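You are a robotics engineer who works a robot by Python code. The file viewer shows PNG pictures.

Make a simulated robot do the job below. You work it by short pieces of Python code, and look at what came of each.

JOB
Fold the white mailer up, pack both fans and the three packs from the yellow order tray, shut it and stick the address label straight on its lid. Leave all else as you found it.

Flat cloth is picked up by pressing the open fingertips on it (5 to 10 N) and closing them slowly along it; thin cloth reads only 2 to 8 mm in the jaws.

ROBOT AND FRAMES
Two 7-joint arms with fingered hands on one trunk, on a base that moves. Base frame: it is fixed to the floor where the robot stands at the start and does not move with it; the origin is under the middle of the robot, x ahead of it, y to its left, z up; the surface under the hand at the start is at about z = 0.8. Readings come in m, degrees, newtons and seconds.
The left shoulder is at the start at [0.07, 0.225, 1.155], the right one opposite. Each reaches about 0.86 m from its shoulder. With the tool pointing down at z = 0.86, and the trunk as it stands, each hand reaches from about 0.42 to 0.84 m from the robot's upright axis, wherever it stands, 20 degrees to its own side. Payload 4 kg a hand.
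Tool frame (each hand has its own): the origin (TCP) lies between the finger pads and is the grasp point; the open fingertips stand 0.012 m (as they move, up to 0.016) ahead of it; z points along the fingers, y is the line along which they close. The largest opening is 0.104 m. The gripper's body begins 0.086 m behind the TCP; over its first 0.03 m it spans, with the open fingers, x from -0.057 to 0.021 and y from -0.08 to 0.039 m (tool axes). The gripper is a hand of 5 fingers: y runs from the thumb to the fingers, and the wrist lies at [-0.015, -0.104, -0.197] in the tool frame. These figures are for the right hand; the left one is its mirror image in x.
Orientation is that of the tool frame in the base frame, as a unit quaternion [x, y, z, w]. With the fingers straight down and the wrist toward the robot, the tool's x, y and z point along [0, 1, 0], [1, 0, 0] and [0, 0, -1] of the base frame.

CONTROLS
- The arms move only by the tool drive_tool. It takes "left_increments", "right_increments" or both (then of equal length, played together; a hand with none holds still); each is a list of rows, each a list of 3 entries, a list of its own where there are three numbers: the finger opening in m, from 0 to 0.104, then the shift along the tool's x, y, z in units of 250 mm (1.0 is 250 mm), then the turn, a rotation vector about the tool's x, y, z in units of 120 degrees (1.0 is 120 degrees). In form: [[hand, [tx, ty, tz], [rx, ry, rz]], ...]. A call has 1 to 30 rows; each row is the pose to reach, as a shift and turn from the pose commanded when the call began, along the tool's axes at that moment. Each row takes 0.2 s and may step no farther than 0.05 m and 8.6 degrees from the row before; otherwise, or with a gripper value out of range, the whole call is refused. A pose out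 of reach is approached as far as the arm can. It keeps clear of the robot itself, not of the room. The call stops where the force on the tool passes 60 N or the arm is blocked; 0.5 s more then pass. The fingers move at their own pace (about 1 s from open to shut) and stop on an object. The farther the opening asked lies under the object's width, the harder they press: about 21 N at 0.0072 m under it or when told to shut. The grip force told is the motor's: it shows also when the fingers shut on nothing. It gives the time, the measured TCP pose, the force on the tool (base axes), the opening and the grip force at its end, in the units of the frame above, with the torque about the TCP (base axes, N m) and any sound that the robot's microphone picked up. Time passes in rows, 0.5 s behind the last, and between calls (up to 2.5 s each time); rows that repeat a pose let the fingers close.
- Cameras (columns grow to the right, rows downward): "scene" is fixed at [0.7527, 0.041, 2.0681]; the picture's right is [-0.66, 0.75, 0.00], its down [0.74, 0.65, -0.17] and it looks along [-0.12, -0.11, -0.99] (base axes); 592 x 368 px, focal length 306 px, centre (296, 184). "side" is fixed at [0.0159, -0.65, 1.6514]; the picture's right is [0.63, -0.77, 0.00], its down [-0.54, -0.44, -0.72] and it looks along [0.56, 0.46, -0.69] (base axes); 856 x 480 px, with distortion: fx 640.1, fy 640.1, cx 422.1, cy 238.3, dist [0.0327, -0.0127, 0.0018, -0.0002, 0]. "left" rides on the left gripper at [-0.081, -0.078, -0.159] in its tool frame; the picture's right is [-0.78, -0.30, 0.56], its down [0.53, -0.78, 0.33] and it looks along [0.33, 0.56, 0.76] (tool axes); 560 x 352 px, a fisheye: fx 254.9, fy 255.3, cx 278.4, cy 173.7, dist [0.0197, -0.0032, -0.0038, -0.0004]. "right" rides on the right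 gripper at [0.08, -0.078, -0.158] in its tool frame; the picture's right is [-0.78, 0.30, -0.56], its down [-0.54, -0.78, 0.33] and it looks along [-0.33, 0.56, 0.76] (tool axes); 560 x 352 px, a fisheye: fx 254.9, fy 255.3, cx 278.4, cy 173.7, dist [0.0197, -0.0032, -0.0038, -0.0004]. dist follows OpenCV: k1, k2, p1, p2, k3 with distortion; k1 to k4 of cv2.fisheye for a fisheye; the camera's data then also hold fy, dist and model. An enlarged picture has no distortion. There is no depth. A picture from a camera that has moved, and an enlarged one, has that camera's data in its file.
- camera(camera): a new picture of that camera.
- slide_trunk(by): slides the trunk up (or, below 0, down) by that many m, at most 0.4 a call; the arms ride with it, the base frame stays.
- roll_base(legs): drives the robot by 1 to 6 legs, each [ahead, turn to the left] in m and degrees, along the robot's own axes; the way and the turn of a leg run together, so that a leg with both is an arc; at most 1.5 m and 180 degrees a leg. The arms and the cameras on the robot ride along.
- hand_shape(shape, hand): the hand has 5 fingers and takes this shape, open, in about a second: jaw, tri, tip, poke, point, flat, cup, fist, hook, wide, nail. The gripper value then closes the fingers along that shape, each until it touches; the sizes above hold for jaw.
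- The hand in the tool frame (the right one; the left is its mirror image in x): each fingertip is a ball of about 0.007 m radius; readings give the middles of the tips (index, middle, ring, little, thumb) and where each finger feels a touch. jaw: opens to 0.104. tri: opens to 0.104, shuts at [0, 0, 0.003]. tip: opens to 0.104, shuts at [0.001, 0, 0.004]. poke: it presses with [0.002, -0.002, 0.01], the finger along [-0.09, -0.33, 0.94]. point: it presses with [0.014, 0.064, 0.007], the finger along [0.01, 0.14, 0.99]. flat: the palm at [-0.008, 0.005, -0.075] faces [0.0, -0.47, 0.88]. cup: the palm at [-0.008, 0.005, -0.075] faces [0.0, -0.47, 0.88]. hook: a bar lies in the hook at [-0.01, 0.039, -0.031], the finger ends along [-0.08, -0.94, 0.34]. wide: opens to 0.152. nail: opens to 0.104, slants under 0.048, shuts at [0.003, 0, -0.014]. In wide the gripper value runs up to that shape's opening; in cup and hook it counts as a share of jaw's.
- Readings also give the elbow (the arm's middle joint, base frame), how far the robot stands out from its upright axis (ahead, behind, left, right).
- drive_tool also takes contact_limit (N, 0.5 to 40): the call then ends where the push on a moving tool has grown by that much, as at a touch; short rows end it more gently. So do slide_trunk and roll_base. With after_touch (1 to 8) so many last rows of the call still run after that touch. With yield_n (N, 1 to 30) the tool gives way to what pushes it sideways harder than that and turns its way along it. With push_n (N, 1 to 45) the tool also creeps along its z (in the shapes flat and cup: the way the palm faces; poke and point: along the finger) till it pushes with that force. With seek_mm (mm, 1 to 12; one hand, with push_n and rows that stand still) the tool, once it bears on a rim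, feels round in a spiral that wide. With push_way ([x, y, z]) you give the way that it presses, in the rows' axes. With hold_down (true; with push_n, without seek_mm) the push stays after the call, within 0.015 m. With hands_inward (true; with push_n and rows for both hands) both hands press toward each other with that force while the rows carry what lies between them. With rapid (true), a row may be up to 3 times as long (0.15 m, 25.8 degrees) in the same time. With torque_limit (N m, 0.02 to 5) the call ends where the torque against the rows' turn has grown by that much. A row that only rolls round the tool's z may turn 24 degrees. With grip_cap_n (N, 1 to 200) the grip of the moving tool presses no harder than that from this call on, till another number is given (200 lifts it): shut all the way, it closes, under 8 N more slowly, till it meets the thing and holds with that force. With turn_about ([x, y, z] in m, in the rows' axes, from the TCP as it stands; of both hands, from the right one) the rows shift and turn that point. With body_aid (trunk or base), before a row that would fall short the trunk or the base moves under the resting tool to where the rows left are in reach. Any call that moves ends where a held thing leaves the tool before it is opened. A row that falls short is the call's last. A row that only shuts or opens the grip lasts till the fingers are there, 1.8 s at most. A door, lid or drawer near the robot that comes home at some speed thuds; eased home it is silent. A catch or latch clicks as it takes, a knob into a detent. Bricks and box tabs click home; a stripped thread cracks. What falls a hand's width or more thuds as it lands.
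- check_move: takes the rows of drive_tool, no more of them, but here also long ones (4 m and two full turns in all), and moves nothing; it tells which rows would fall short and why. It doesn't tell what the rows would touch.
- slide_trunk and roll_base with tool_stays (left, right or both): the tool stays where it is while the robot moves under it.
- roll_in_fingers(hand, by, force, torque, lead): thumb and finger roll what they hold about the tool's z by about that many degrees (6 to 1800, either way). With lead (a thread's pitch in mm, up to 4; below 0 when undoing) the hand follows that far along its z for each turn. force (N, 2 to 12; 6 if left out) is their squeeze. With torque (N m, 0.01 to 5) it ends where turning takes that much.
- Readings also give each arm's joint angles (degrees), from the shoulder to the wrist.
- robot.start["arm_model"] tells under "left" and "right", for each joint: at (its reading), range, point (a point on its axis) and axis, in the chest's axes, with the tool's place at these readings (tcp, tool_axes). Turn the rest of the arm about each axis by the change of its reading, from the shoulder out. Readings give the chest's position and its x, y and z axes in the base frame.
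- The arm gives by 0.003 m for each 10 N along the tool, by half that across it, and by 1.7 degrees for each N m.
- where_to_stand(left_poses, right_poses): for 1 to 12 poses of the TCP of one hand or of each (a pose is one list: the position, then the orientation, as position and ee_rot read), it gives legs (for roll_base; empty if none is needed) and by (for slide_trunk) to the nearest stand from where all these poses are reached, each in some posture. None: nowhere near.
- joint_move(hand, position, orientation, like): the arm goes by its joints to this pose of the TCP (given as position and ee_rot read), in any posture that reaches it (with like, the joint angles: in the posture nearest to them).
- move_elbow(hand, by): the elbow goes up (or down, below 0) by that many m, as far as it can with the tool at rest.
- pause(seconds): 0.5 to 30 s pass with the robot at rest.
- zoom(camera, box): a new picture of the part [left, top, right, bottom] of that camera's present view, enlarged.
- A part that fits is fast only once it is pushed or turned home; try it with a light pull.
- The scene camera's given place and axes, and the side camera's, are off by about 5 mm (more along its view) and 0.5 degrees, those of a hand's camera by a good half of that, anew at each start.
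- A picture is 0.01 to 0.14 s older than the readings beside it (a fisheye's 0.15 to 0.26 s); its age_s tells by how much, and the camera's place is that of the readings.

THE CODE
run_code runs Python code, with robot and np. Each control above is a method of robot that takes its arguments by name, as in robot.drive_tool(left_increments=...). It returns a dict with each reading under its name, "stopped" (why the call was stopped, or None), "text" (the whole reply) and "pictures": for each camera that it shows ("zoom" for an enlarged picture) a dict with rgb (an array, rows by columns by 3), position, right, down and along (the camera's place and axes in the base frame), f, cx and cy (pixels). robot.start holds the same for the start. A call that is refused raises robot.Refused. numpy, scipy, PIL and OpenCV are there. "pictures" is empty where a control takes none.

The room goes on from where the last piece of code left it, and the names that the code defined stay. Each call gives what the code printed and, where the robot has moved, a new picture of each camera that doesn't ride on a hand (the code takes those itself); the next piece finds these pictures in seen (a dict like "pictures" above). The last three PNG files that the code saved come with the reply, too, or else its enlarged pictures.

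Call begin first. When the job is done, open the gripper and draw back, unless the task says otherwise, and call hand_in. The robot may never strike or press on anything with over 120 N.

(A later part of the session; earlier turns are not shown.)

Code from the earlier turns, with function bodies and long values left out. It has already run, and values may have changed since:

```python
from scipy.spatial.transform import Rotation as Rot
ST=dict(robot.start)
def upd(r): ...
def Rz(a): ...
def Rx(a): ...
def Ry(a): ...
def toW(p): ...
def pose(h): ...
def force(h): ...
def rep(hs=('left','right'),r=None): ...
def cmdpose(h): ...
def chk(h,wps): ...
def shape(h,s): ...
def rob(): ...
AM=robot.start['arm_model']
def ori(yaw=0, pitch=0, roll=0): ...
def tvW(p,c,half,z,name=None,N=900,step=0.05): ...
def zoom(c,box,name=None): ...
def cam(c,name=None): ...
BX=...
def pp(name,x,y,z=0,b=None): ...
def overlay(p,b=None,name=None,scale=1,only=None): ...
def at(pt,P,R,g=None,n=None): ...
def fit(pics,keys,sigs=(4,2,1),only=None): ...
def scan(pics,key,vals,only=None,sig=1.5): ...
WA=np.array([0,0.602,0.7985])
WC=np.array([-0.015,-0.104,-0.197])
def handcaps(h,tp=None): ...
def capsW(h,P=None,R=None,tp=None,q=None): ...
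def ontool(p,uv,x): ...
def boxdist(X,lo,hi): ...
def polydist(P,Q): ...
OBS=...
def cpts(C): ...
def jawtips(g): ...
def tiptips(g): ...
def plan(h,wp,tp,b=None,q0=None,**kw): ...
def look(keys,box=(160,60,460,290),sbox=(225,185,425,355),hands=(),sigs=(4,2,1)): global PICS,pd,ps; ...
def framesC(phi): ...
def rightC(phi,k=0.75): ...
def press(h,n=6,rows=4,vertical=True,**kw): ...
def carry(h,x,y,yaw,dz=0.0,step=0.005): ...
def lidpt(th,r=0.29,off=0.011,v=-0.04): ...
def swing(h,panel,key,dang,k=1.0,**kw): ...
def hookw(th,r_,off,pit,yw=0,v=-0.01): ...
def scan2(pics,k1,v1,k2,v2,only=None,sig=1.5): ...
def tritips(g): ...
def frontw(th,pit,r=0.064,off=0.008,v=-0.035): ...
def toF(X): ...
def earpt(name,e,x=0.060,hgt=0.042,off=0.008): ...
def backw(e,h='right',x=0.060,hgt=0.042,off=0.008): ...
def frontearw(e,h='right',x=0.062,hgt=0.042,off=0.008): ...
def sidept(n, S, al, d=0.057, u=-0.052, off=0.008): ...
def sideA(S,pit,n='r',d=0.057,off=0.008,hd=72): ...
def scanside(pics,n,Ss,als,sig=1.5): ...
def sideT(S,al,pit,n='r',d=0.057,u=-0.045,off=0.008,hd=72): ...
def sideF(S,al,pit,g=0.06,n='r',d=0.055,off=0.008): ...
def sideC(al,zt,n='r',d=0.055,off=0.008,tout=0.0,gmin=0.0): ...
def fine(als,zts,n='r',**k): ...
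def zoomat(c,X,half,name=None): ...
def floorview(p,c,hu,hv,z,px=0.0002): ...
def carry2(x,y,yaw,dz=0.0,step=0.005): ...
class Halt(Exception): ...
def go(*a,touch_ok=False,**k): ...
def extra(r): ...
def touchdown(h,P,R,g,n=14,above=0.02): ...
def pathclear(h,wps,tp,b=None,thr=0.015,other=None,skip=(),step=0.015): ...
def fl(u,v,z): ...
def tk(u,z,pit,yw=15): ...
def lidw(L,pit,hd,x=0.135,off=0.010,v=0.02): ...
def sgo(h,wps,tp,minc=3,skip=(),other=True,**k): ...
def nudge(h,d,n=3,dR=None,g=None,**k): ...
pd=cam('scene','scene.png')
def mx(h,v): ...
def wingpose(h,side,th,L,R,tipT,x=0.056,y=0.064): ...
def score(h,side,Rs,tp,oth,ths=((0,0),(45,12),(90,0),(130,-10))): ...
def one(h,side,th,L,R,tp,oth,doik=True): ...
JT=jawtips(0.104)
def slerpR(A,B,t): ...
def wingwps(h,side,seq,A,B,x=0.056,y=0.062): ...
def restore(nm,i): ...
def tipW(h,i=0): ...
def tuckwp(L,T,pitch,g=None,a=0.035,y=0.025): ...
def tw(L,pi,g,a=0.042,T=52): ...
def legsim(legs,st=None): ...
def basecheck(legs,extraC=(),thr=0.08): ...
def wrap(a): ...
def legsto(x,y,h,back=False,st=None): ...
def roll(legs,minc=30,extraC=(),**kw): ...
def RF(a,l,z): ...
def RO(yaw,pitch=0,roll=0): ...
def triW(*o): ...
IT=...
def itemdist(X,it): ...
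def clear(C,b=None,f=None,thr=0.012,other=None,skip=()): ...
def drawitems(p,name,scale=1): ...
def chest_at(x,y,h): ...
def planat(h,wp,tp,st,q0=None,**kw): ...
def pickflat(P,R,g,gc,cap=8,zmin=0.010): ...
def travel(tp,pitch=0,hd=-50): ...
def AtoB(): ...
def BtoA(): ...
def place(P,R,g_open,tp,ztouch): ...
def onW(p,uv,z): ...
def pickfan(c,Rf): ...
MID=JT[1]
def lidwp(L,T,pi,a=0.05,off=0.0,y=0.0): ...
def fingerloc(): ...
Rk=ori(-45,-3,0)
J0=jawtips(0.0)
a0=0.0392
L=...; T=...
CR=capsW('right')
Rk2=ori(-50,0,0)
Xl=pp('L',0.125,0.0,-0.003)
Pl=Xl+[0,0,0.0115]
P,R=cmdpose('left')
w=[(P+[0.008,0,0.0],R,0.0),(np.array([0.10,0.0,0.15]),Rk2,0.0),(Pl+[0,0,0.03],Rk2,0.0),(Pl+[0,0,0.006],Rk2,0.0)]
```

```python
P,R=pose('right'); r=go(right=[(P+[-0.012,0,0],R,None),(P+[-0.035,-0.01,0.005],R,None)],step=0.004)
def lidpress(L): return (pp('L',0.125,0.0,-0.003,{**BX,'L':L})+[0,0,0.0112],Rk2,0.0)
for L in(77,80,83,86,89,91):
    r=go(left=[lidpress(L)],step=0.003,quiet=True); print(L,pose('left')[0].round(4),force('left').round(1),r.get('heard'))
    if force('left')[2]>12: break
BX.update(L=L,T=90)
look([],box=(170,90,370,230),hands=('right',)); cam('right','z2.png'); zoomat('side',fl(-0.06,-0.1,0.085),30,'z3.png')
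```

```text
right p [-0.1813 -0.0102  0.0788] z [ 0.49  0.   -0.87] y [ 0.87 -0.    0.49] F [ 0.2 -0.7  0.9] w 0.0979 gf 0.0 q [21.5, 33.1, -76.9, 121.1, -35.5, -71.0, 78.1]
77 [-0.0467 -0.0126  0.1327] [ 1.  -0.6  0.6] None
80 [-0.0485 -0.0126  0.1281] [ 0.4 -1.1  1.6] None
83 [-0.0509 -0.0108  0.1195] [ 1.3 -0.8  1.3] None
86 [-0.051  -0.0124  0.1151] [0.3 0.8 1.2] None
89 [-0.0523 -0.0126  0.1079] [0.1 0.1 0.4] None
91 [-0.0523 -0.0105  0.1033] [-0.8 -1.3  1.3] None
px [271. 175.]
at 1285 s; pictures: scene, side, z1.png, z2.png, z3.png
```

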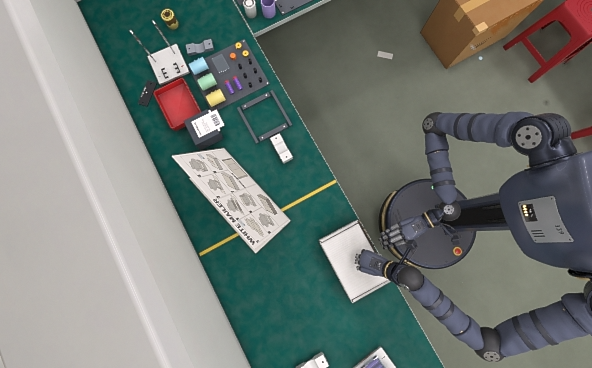

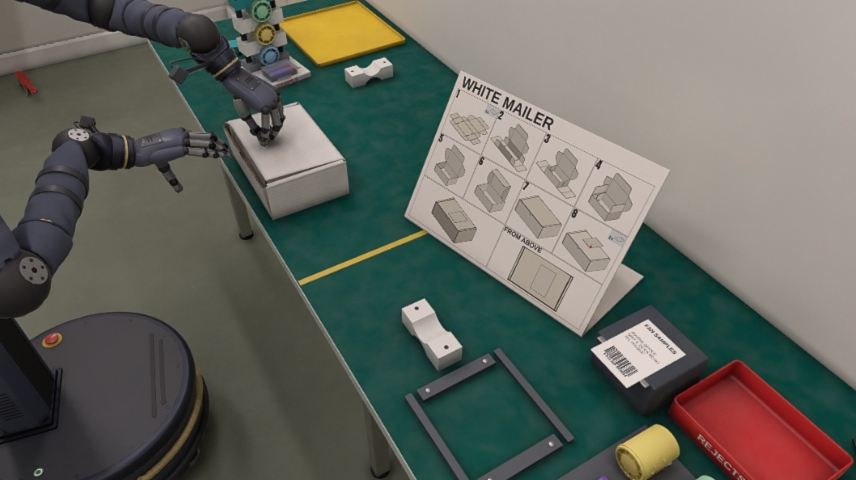

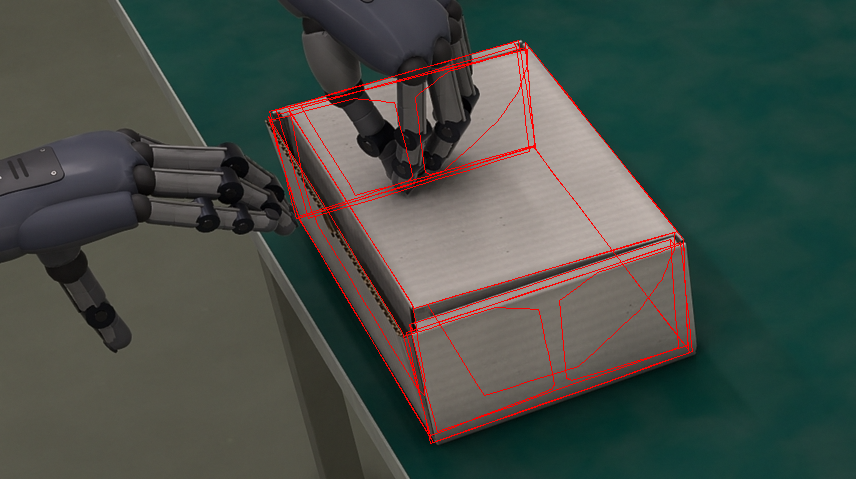

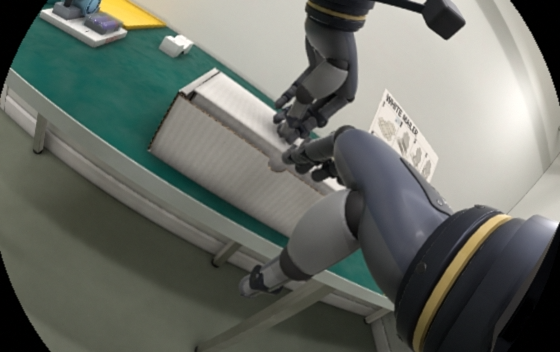

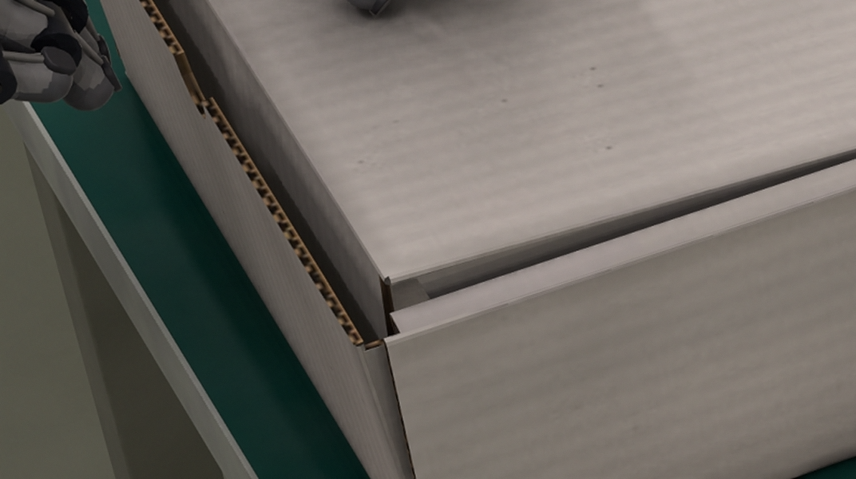

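```python
r=go(left=[lidpress(98)],step=0.0015,contact_limit=5,touch_ok=True)
r=upd(robot.pause(seconds=2)); print(extra(r)); rep('left')
zoomat('side',fl(-0.06,-0.1,0.085),30,'z2.png')
P,R=pose('left'); r=go(left=[(P+[0,0,0.008],Rk2,0.0),(P+[0,0,0.04],Rk2,0.0)],step=0.003)
r=upd(robot.pause(seconds=3))
BX.update(L=93)
look([],box=(170,90,370,230),hands=('right',)); scan(PICS,'L',np.arange(84,98,0.5),only=['L']); overlay(pd,name='z1.png'); zoomat('side',fl(-0.06,-0.1,0.085),30,'z3.png')
```

```text
> stopped in row 11 (left hand): the force on the tool changed by as much as was asked; the commanded pose now lies on the row's line, as far along as the tool got
  STOPPED stopped in row 11 (left hand): the force on the tool changed by as much as was asked; the commanded pose now lies on the row's line, as far along as the tool got
left p [-0.0521 -0.014   0.0914] z [-0.  0. -1.] y [ 0.64 -0.76 -0.  ] F [-0.2  0.2  0.6] w 0.0 gf 12.0 q [48.0, 20.2, -63.8, 90.8, 37.6, -62.9, 22.5]
left_mean force: [-0.17, -0.16, 0.31] | right_mean force: [0.05, 0.1, -0.04]
left p [-0.0519 -0.0142  0.0915] z [ 0. -0. -1.] y [ 0.65 -0.76  0.  ] F [ 0.7 -0.6  0. ] w 0.0 gf 11.9 q [47.7, 20.4, -63.8, 91.1, 37.1, -62.6, 22.7]
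px [271. 175.]
left p [-0.0516 -0.0129  0.1315] z [ 0.01  0.01 -1.  ] y [ 0.64 -0.77 -0.  ] F [-0.1  0.7  0. ] w 0.0 gf 12.5 q [50.9, 20.5, -62.3, 94.3, 39.5, -67.8, 22.9]
L 95.0 243 med 186
px [271. 175.]
at 1303 s; pictures: scene, side, z2.png, z1.png, z3.png
```

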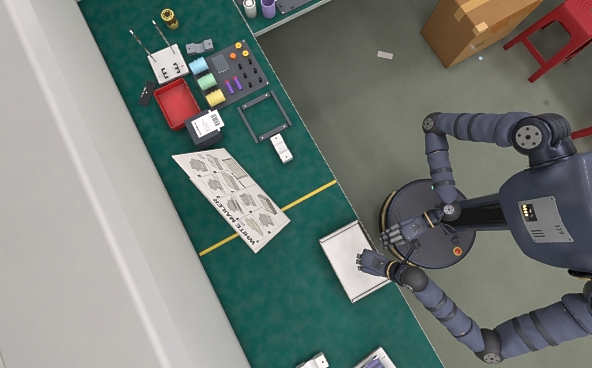

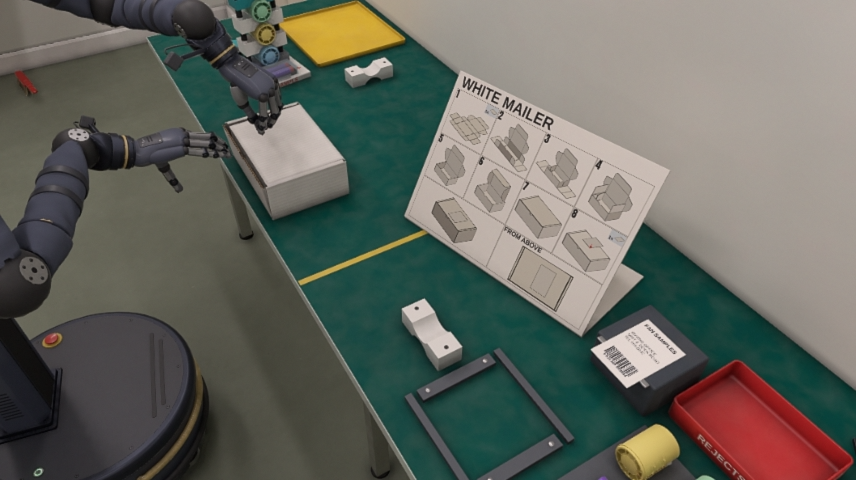

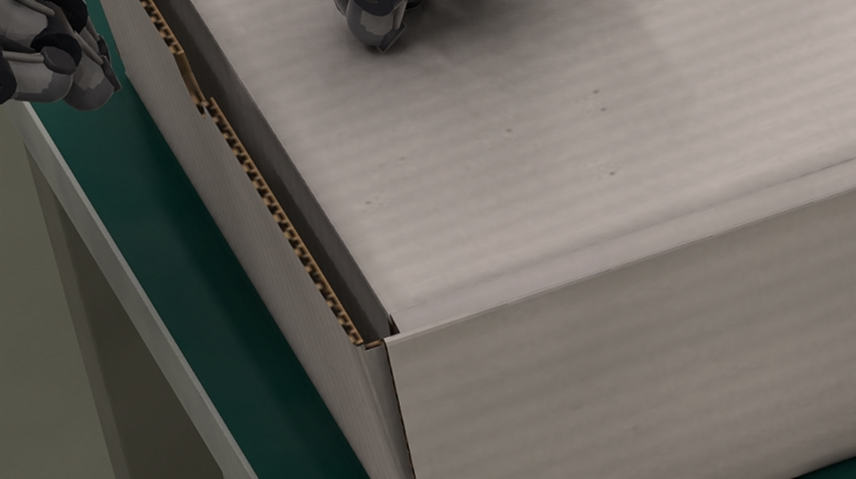

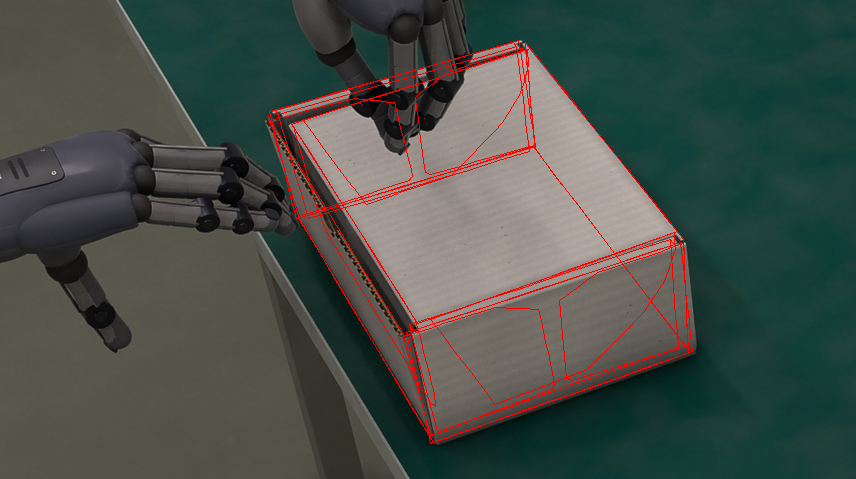

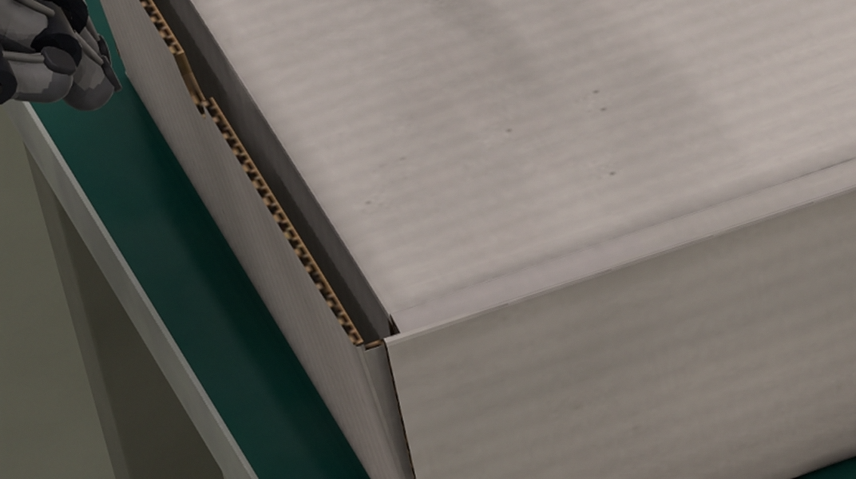

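```python
BX.update(L=94.5,T=86,F=86.5)
Pk=np.array([0.092,0.0,0.066])
w=[(np.array([0.10,0.0,0.15]),Rk,0.0),(Pk+[0.012,0,0],Rk,0.0)]
r=go(left=w,step=0.015); r=go(left=[(Pk,Rk,0.0)],step=0.002)
Rq=ori(0,30)
def fw(d): return at(MID,pp('F',0.058,0.0,-0.010-d),Rq,0.104)
plan('right',fw(0),JT,thr=0.015)
r=go(right=[fw(0.015),fw(0.003)],step=0.005)
for i in range(1,9):
    r=go(left=[(Pk+[-0.0008*i,0,0],Rk,0.0)],right=[fw(0.003-0.0012*i)],quiet=True); print(i,force('left').round(1),force('right').round(1),r.get('heard'))
    if -force('right')[0]>9: break
zoomat('side',fl(0,-0.1,0.06),50,'z1.png')
```

```text
left p [ 0.1033 -0.0004  0.0659] z [-0.05  0.03 -1.  ] y [ 0.71 -0.71 -0.06] F [1.  0.3 0.4] w 0.0 gf 11.5 q [59.8, 4.3, -56.3, 40.3, 52.2, -51.0, -6.5]
left p [0.0913 0.0008 0.0656] z [-0.03  0.04 -1.  ] y [ 0.71 -0.71 -0.05] F [ 1.3 -0.8 -0.2] w 0.0 gf 12.0 q [58.6, 7.2, -59.5, 47.1, 50.9, -51.5, -1.1]
right [-0.162 -0.001  0.034] q [ 21.  29. -78. 110. -40. -66.  84.]  {'f0-F': 0, 'f1-F': 0, 'f2-F': 2, 'f3-F': 8, 'f0-T': 11, 'f1-T': 11, 'f2-T': 13}
right p [-0.1653 -0.0027  0.0353] z [ 0.5   0.   -0.87] y [ 0.87 -0.    0.5 ] F [-0.   0.3  0.3] w 0.0979 gf 0.0 q [20.7, 29.5, -77.7, 110.6, -39.8, -65.7, 83.2]
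1 [ 0.2  1.1 -0.3] [ 0.3 -0.2  0.3] None
2 [-0.4  0.3  0.5] [-0.3 -0.7  0.7] None
3 [-0.7  0.6  0.3] [ 0.4  0.5 -0.1] None
4 [ 2.1 -0.4  1.3] [-0.1  0.3  0. ] None
5 [1.2 0.5 0.4] [-0.4 -0.   0. ] None
6 [ 1.4 -0.5  1.8] [-1.5 -0.6 -1.2] None
7 [ 1.  -1.1  0.8] [-1.7  0.1 -0.4] None
8 [2.5 0.4 0.9] [-1.4  0.5 -0.6] None
px [302. 176.]
at 1323 s; pictures: scene, side, z1.png
```

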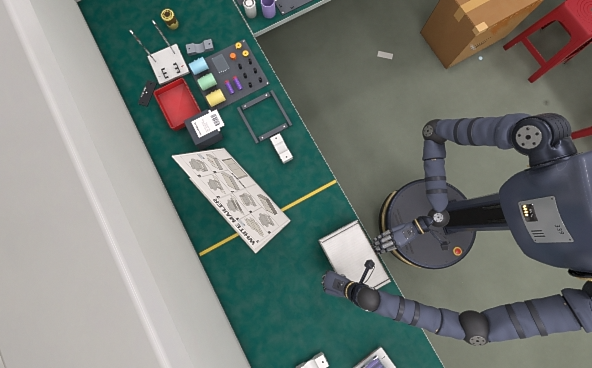

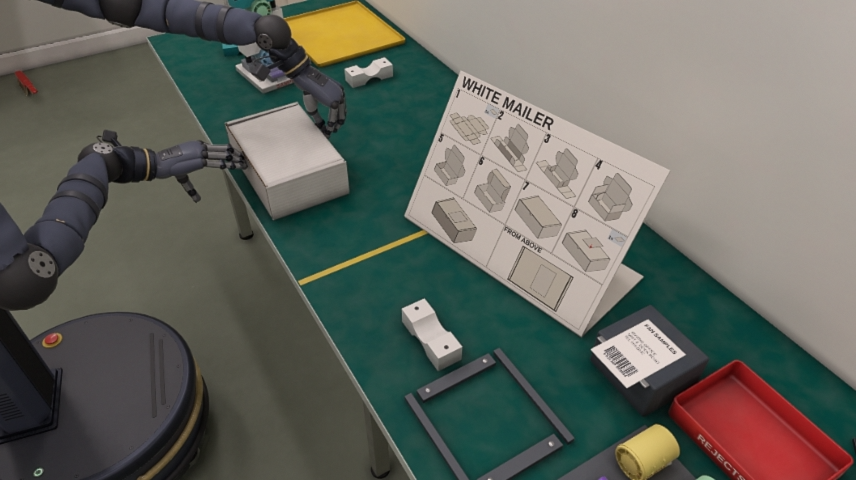

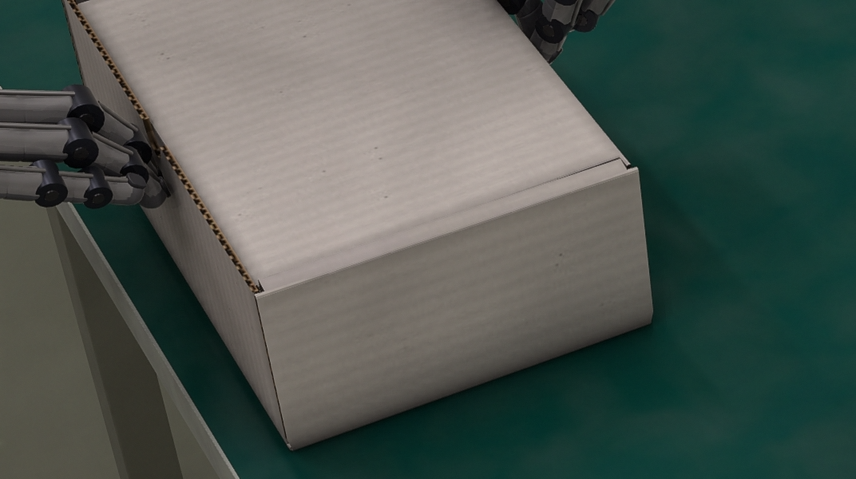

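```python
for i in range(9,13):
    r=go(left=[(Pk+[-0.0008*i,0,0],Rk,0.0)],right=[fw(0.003-0.0012*i)],quiet=True); print(i,force('left').round(1),force('right').round(1),r.get('heard'))
    if -force('right')[0]>5: break
r=upd(robot.pause(seconds=15)); print(extra(r))
zoomat('side',fl(0,-0.1,0.06),50,'z2.png')
r=go(left=[(Pk+[0.012,0,0],Rk,0.0,12)],right=[fw(0.02)[:3]+(12,)],step=0.002)
r=upd(robot.pause(seconds=3))
zoomat('side',fl(0,-0.1,0.06),50,'z3.png')
```

```text
9 [4.3 0.5 1.3] [-3.6 -0.4  0.9] None
10 [6.  1.2 1.1] [-2.7 -1.1  0.1] None
11 [4.9 2.2 0.7] [-5.3 -1.7  0.5] None
left_mean force: [5.79, -1.04, 0.55] | left_touch: [-, -, -, -, [-0.0047, -0.0155, -0.0138]] | right_mean force: [-6.75, 1.44, -0.19] | right_touch: [-, [-0.0096, 0.0666, 0.0058], -, -, -]
px [302. 176.]
left p [ 0.1038 -0.0018  0.0649] z [-0.04  0.04 -1.  ] y [ 0.71 -0.71 -0.05] F [-0.6 -0.1 -0.4] w 0.0 gf 12.4 q [60.2, 4.6, -58.3, 40.5, 52.8, -50.2, -5.5]
right p [-0.1805 -0.002   0.0335] z [ 0.5   0.   -0.87] y [0.87 0.   0.5 ] F [0.4 0.  0.6] w 0.0972 gf 0.0 q [19.0, 30.4, -78.4, 112.3, -41.8, -66.4, 83.8]
px [302. 176.]
at 1351 s; pictures: scene, side, z2.png, z3.png
```

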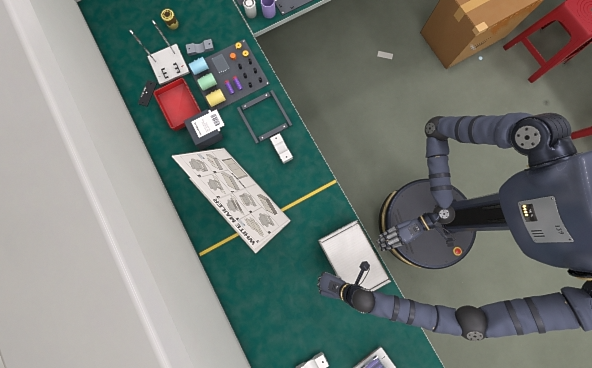

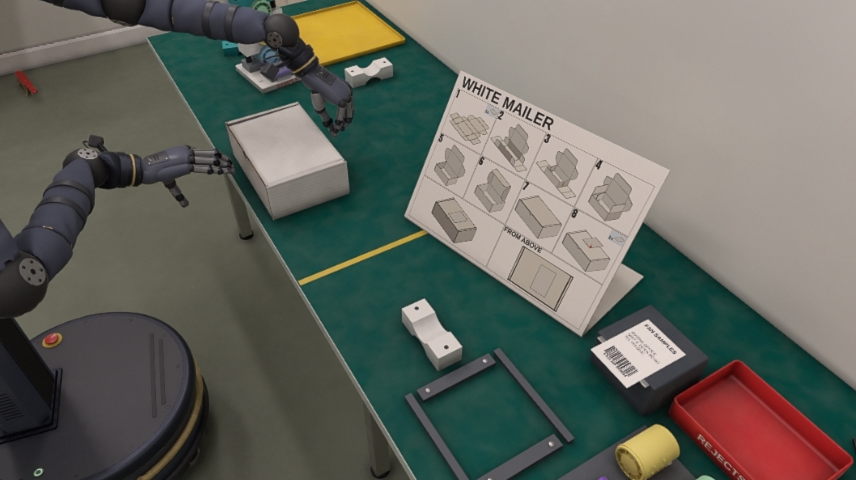

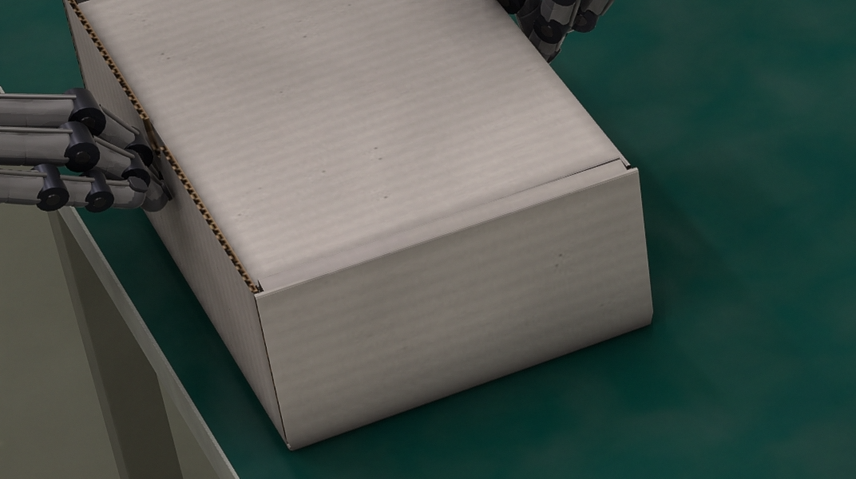

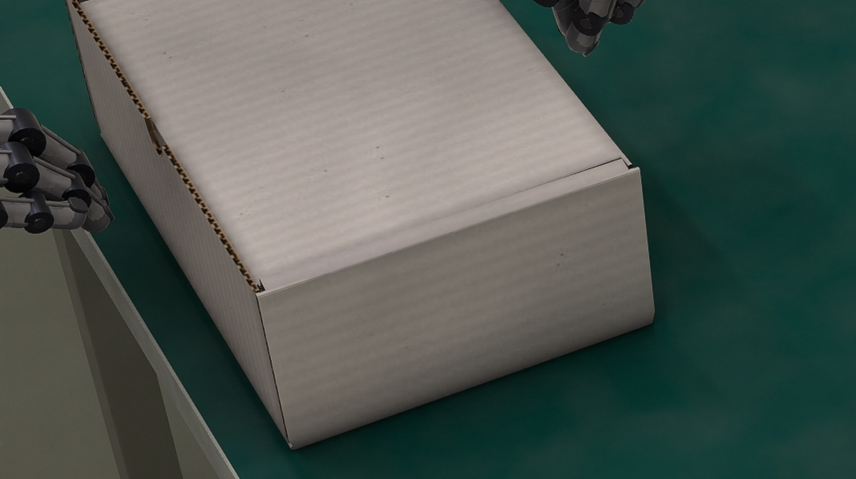

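```python
BX.update(F=90,B=90,L=90,T=90,wl=91,wr=91)
P,R=cmdpose('right')
sgo('right',[(P+[-0.01,0,0.03],R,0.104),(np.array([-0.14,-0.14,0.18]),ori(10,15),0.104)],JT,minc=3)
sgo('left',[(np.array([0.105,0.0,0.16]),Rk,0.0),(np.array([-0.03,0.19,0.19]),ori(-40,0),0.05)],J0,minc=3)
l1=zoom('side',[570,285,730,425],'z1.png'); l2=zoom('scene',[175,95,240,160],'z2.png')
look(['x','y','yaw','L'],box=(170,60,400,240),hands=('left','right'),sigs=(2,1)); overlay(PICS[2],name='z3.png',scale=2); l1=zoom('side',[570,285,730,425],'z1.png')
```

```text
right path 16 {}
right p [-0.1392 -0.1383  0.1798] z [ 0.25  0.05 -0.97] y [0.95 0.17 0.26] F [-0.3  0.3  0.7] w 0.0972 gf 0.1 q [46.2, 57.8, -65.9, 128.6, 23.5, -57.5, 55.6]
left path 23 {}
left p [-0.0325  0.1906  0.189 ] z [ 0.01 -0.   -1.  ] y [ 0.77 -0.64  0.01] F [0.5 0.4 0.3] w 0.0484 gf 0.0 q [45.7, 51.3, -49.3, 112.3, 53.5, -67.3, 21.5]
{'x': -0.0115, 'y': -0.0128, 'yaw': 0.1, 'L': 91.7} 1764
at 1367 s; pictures: scene, side, z2.png, z3.png, z1.png
```

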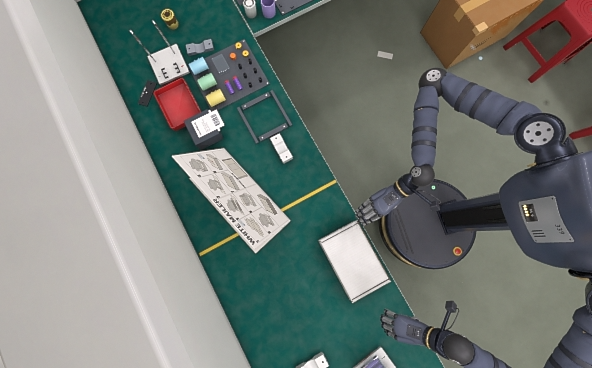

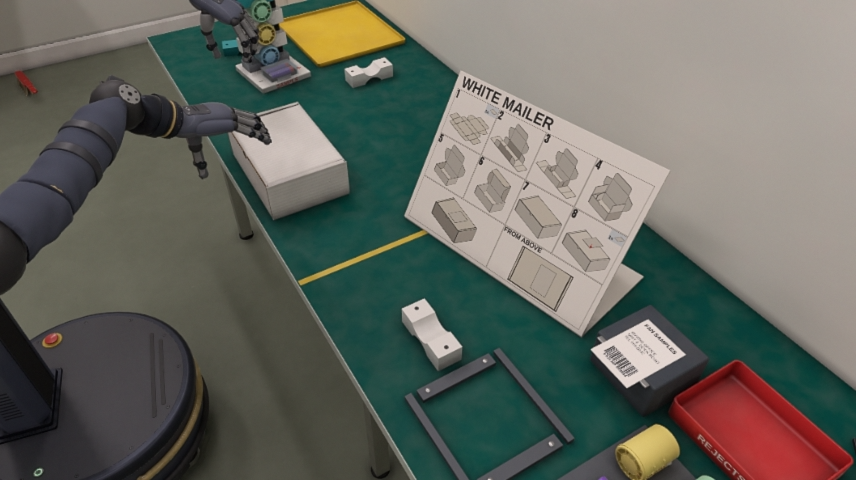

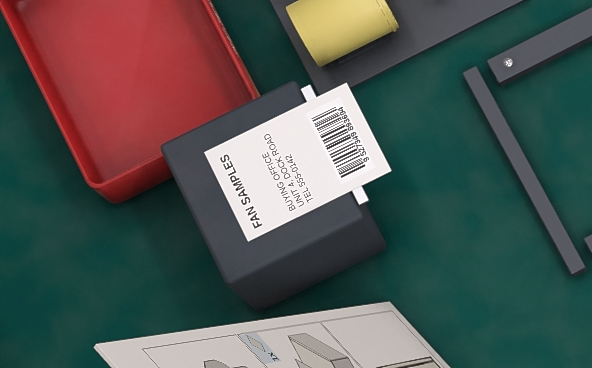

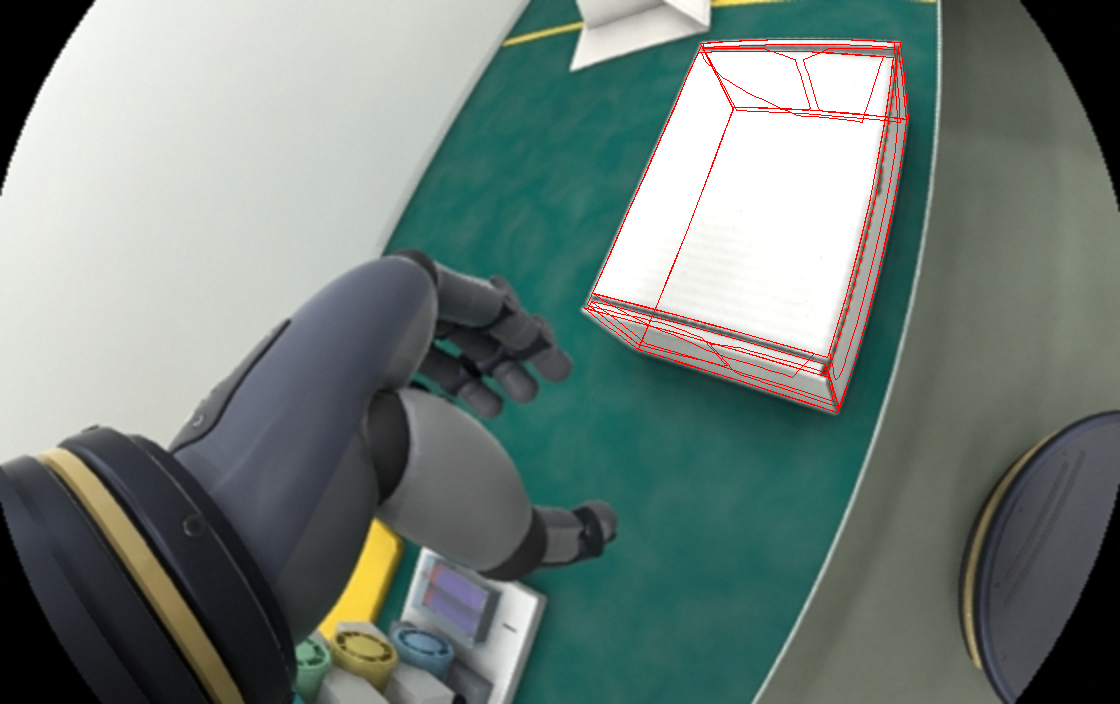

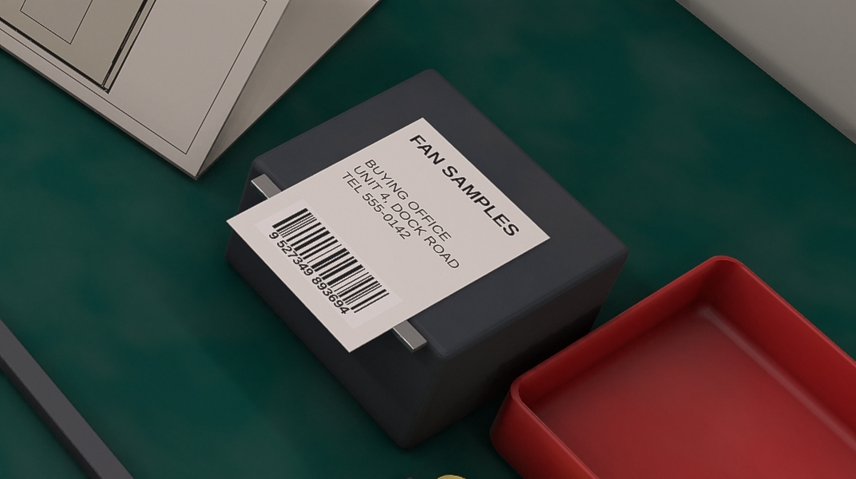

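```python
LB={}
for k,(a,b) in {'FL':((227,221),(391,171)),'FR':((350,351),(349,83)),'BR':((550,237),(205,152)),'BL':((422,118),(248,241)),'barL':((252,183),(368,200)),'barR':((416,349),(309,85)),'dBL':((430,69),(228,282)),'dBR':((629,249),(162,147))}.items():
    LB[k],e=triW((l1,a),(l2,b)); print(k,LB[k],e)
for nm,uv in[('dispFLfoot',(229,260)),('dispFRfoot',(404,449))]: print(nm,onW(l1,uv,0).round(4))
sc2=zoom('scene',[120,0,330,200]); tvW(sc2,(0.12,-0.72),0.3,0.0,'z1.png'); sd2=zoom('side',[380,250,856,480]); tvW(sd2,(0.12,-0.72),0.3,0.0,'z2.png')
```

```text
FL [ 0.1929 -0.7294  0.0754] [0.0001, 0.0001]
FR [ 0.1917 -0.8049  0.0759] [0.0012, 0.0012]
BR [ 0.306  -0.8056  0.0764] [0.0004, 0.0004]
BL [ 0.3063 -0.7299  0.076 ] [0.0001, 0.0001]
barL [ 0.2172 -0.7183  0.0736] [0.0001, 0.0001]
barR [ 0.2176 -0.8175  0.0744] [0.0004, 0.0004]
dBL [ 0.332  -0.7096  0.0741] [0.0003, 0.0003]
dBR [ 0.3327 -0.8256  0.0732] [0.0007, 0.0007]
dispFLfoot [ 0.2277 -0.7109]
dispFRfoot [ 0.2276 -0.8252]
at 1370 s; pictures: z1.png, z2.png
```

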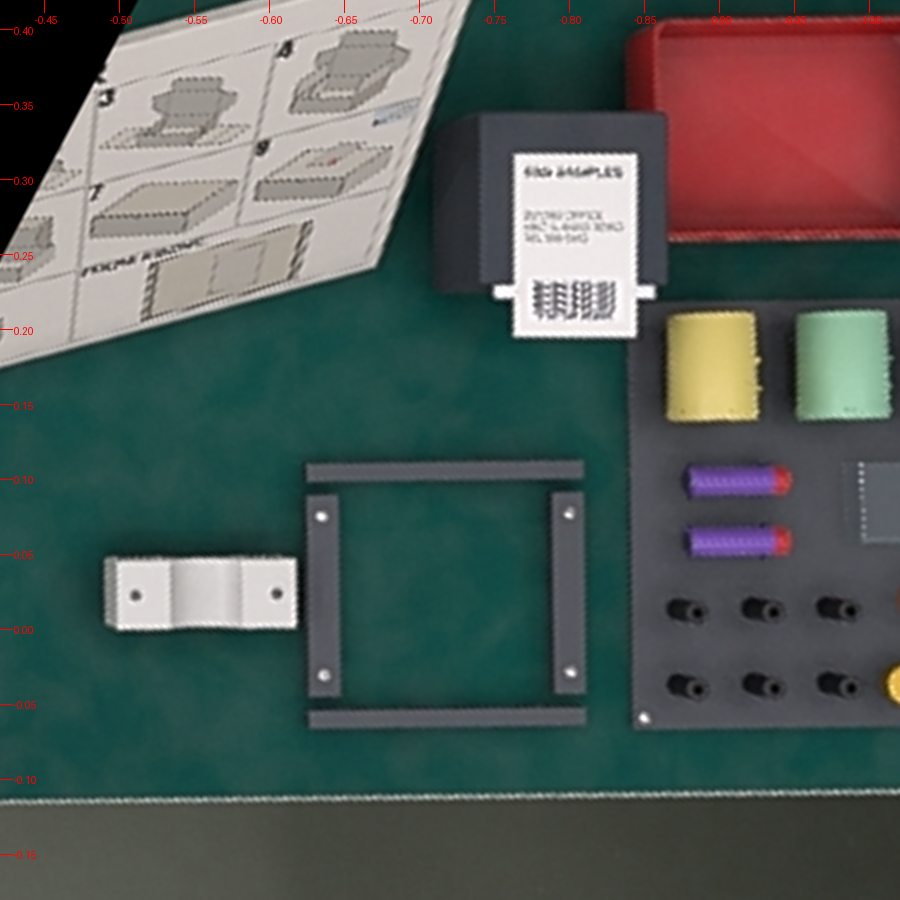

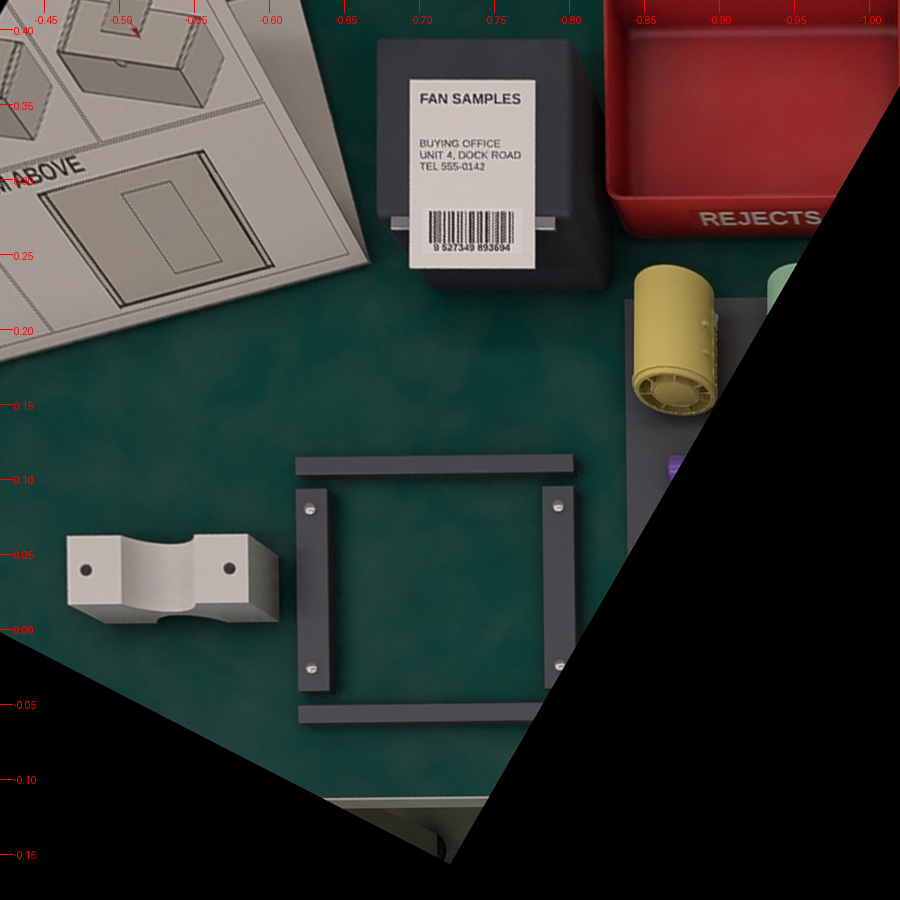

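```python
import cv2
q=zoom('side',[495,235,590,320],'z1.png')
for k in list(IT): del IT[k]
OBS.update(disp=((0.227,-0.826,0),(0.335,-0.709,0.074)),bar=((0.215,-0.818,0.070),(0.228,-0.718,0.075)),saddle2=((0.0,-0.615,0),(0.05,-0.485,0.045)),frame=((-0.065,-0.81,0),(0.115,-0.62,0.012)),kit=((-0.065,-1.2,0),(0.22,-0.84,0.06)),red=((0.26,-1.05,0),(0.42,-0.835,0.05)),bench2=((-1.0,-2,-0.05),(-0.1,-1.07,0.5)))
def RU(yaw=0,tilt=0,roll=0):
    return Rz(yaw)@Ry(tilt)@Rx(roll)@np.array([[0,0,1.],[-1,0,0],[0,-1,0]])
print(RU(),np.linalg.det(RU()),WA,WC, RU(0,15)[:,2])
Cs=(-0.44,-0.47,-18)
Pg=np.array([0.203,-0.767,0.0757])
q0=np.array(ST['right_joint angles']); q0[6]-=180
planat('right',(Pg,RU(0,0)),tritips(0.03),Cs,q0=q0,thr=0.05)
planat('right',(Pg,RU(0,8)),tritips(0.03),Cs,q0=q0,thr=0.05)
planat('right',(fl(-0.045,-0.018,0.105),RU(0,15)),tritips(0.0),(-0.6,0.0,0),q0=q0,thr=0.05)
print(AM['right']['range'])
```

```text
[[ 0.  0.  1.]
 [-1.  0.  0.]
 [ 0. -1.  0.]] 1.0 [0.     0.602  0.7985] [-0.015 -0.104 -0.197] [ 0.9659  0.     -0.2588]
[ 0.203 -0.767  0.076] q [  46.   24.  -71.   73.   11.  -36. -126.] elbow [-0.26 -0.88  0.26]  {'f0-bar': 11, 'f1-bar': 11, 'f0-disp': 13, 'f1-disp': 13, 'th-bar': 17, 'f1-table': 18, 'th-disp': 24, 'f0-table': 26, 'palm-frame': 27, 'f1-frame': 27, 'f0-frame': 29, 'f2-frame': 32, 'palm-table': 39, 'f2-bar': 39, 'f3-frame': 40, 'f2-table': 43, 'f3-table': 45, 'palm-kit': 47, 'f3-bar': 48}
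[ 0.203 -0.767  0.076] q [  50.   24.  -73.   73.   24.  -42. -134.] elbow [-0.25 -0.89  0.28]  {'f0-bar': 13, 'f1-bar': 13, 'th-bar': 15, 'f0-disp': 16, 'f1-disp': 16, 'th-disp': 22, 'f1-table': 23, 'f0-table': 31, 'f1-frame': 34, 'f0-frame': 37, 'f2-bar': 38, 'palm-frame': 39, 'f2-frame': 43, 'palm-kit': 47, 'f2-table': 48, 'f3-bar': 48, 'f3-frame': 49}
[-0.056 -0.031  0.108] q [  42.   19.  -74.  103.    9.  -86. -106.] elbow [-0.31 -0.31  0.24]  {'f1-F': -9, 'f1-L': -8, 'f0-F': -6, 'f1-T': -6, 'f0-L': -3, 'f0-T': -1, 'f2-F': 1, 'f2-L': 5, 'f2-T': 6, 'f3-F': 12, 'f3-L': 17, 'f3-T': 17, 'th-L': 22, 'palm-F': 38, 'th-F': 42, 'th-T': 42, 'palm-T': 43, 'palm-L': 45}
[[-66.0, 170.0], [-23.0, 147.0], [-147.0, 147.0], [2.0, 144.0], [-164.0, 164.0], [-115.0, 115.0], [-172.0, 172.0]]
at 1372 s; pictures: z1.png
```

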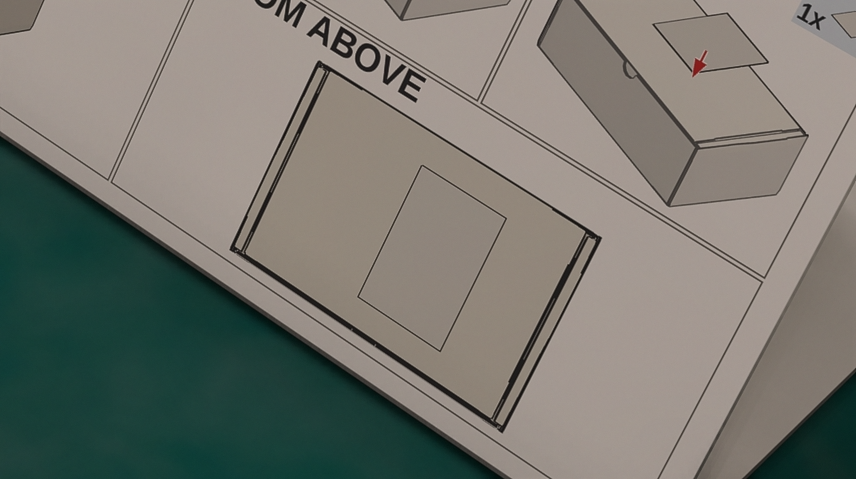

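```python
Hm=cv2.getPerspectiveTransform(np.float32([(319,61),(601,238),(503,431),(230,249)]),np.float32([(0.0845,0.1285),(0.0845,-0.1285),(-0.0845,-0.1285),(-0.0845,0.1285)]))
Q=cv2.perspectiveTransform(np.float32([[(422,165),(506,218),(440,351),(358,297)]]),Hm)[0]; print(Q.round(4),Q.mean(0))
roll([[-0.2,0]],minc=20)
shape('right','tri')
def spinwps(Pw,R0,ang,n,g):
    ax=R0@WA; return [(Pw-Rot.from_rotvec(ax*np.radians(ang)*i/n).as_matrix()@R0@WC,Rot.from_rotvec(ax*np.radians(ang)*i/n).as_matrix()@R0,g) for i in range(0,n+1)]
Pw=RF(0.40,-0.25,0.30); R0=RO(5,32)
w=spinwps(Pw,R0,-180,12,0.04)
print(w[0][0],w[-1][0],w[-1][1].round(2))
pathclear('right',w,tritips(0.04),other=capsW('left'),thr=0.06); print(chk('right',w))
wl_=[(RF(0.50,0.30,0.19),RO(-20,0),0.05),(RF(0.40,0.46,0.19),RO(0,0),0.05)]; print(chk('left',wl_))
```

```text
[[ 0.0581  0.0185]
 [ 0.0583 -0.0579]
 [-0.0589 -0.058 ]
 [-0.0591  0.0183]] [-0.0004 -0.0198]
base end [ -0.791   0.144 -11.4  ] max u -0.595 {}
robot (array([-0.792 ,  0.1434]), -11.400000000000002) None 
[-0.2562 -0.1872  0.188 ] [-0.2342 -0.2199  0.2544] [[-0.11  0.27  0.96]
 [-0.99 -0.03 -0.11]
 [ 0.   -0.96  0.28]]
right path 44 {}
every row is in reach
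right fingertips at the last pose, as now bent (base frame): [[0.413, 0.134, 1.0], [0.422, 0.15, 0.998], [0.363, 0.199, 1.046], [0.363, 0.212, 1.045], [0.387, 0.158, 1.112]]
every row is in reach
left fingertips at the last pose, as now bent (base frame): [[0.615, 0.844, 0.987], [0.624, 0.858, 0.987], [0.633, 0.872, 0.99], [0.643, 0.884, 1.002], [0.563, 0.883, 0.987]]
at 1380 s; pictures: scene, side
```

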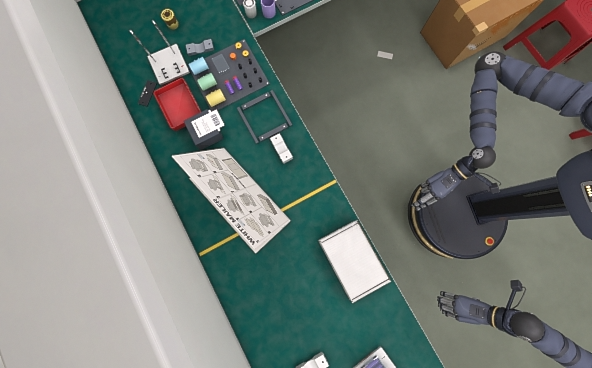

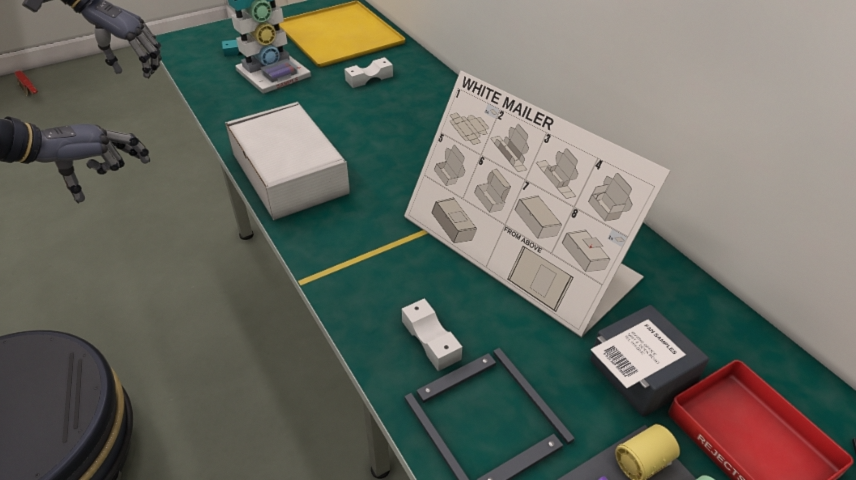

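```python
r=go(right=w,step=0.03,astep=7)
r=go(left=wl_,right=[(RF(0.58,-0.22,0.21),RU(rob()[1]+15,3),0.04)],step=0.03)
a=np.radians(Cs[2]); x1,y1=Cs[0]-0.33*np.cos(a),Cs[1]-0.33*np.sin(a)
legs=legsto(x1,y1,Cs[2]); print(legs)
roll(legs,minc=25)
cam('right','z1.png')
```

```text
right p [-0.2336 -0.2195  0.2537] z [ 0.96 -0.11  0.28] y [ 0.27 -0.03 -0.96] F [ 0.5  0.6 -0.6] w 0.0409 gf 0.2 q [79.0, 58.6, -109.6, 116.8, -9.4, -53.8, -76.8]
left p [-0.3075  0.5151  0.1892] z [ 0.01 -0.   -1.  ] y [ 0.98 -0.2   0.01] F [-0.1 -0.  -0.3] w 0.0484 gf 0.1 q [23.8, 108.7, -53.9, 122.1, 60.3, -23.9, 43.5]
right p [-0.268  -0.1878  0.2117] z [ 1.    0.06 -0.05] y [-0.05 -0.   -1.  ] F [0.6 0.7 0.7] w 0.0409 gf 0.1 q [88.4, 60.5, -117.0, 121.0, 17.4, -44.5, -96.1]
[[0, -74.33970088984694], [0.512889729891517, 0], [0, 67.73970088984694]]
base end [ -0.754  -0.368 -18.   ] max u -0.754 {'f0-bench2': 68, 'th-bench2': 70, 'f1-bench2': 78}
robot (array([-0.7499, -0.3717]), -17.2) None
at 1403 s; pictures: scene, side, z1.png
```

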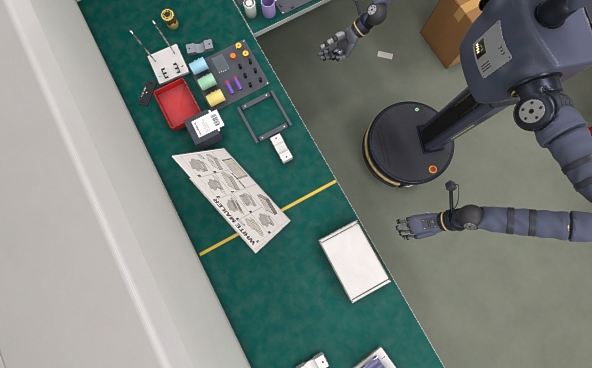

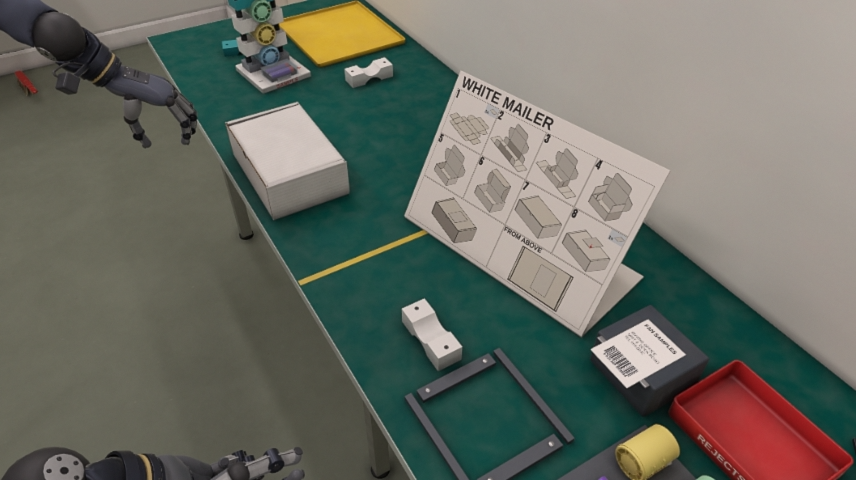

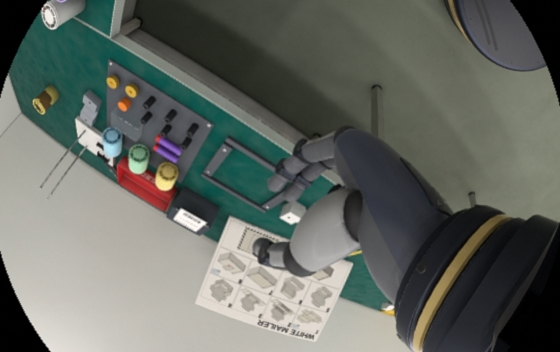

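```python
print(toW(ST['right_elbow']).round(3),toW(ST['left_elbow']).round(3),pose('right')[0],pose('left')[0])
m=basecheck([[0.32,0]])
if m>=30:
    roll([[0.32,0]]); print(toW(ST['right_elbow']).round(3),pose('right')[0])
    cam('right','z1.png')
```

```text
[-0.662 -0.926  0.454] [-0.542  0.131  0.555] [-0.2642 -0.7603  0.2105] [-0.2298 -0.0559  0.1916]
base end [ -0.444  -0.466 -17.2  ] max u -0.444 {'upper-bench2': -6, 'fore-bench2': 4}
at 1403 s; pictures: none, as the robot has not moved
```

```python
r=upd(robot.move_elbow(hand='right',by=-0.16)); print(extra(r)); rep('right'); print(toW(ST['right_elbow']).round(3))
m=basecheck([[0.32,0]])
if m>=25:
    roll([[0.32,0]],minc=25); print(toW(ST['right_elbow']).round(3),pose('right')[0])
    cam('right','z1.png')
```

```text
right p [-0.2647 -0.7603  0.2104] z [ 1.   -0.05 -0.05] y [-0.05  0.   -1.  ] F [ 0.3  0.6 -0.1] w 0.0409 gf 0.0 q [26.6, 53.5, -41.8, 120.8, 26.5, -58.2, -138.3]
[-0.725 -0.886  0.287]
base end [ -0.444  -0.467 -17.3  ] max u -0.444 {'upper-bench2': 35, 'fore-bench2': 45}
base end [ -0.444  -0.467 -17.3  ] max u -0.444 {'upper-bench2': 35, 'fore-bench2': 45}
robot (array([-0.4433, -0.4677]), -16.999999999999996) None 
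[-0.417 -0.982  0.291] [ 0.0408 -0.8526  0.212 ]
at 1407 s; pictures: scene, side, z1.png
```

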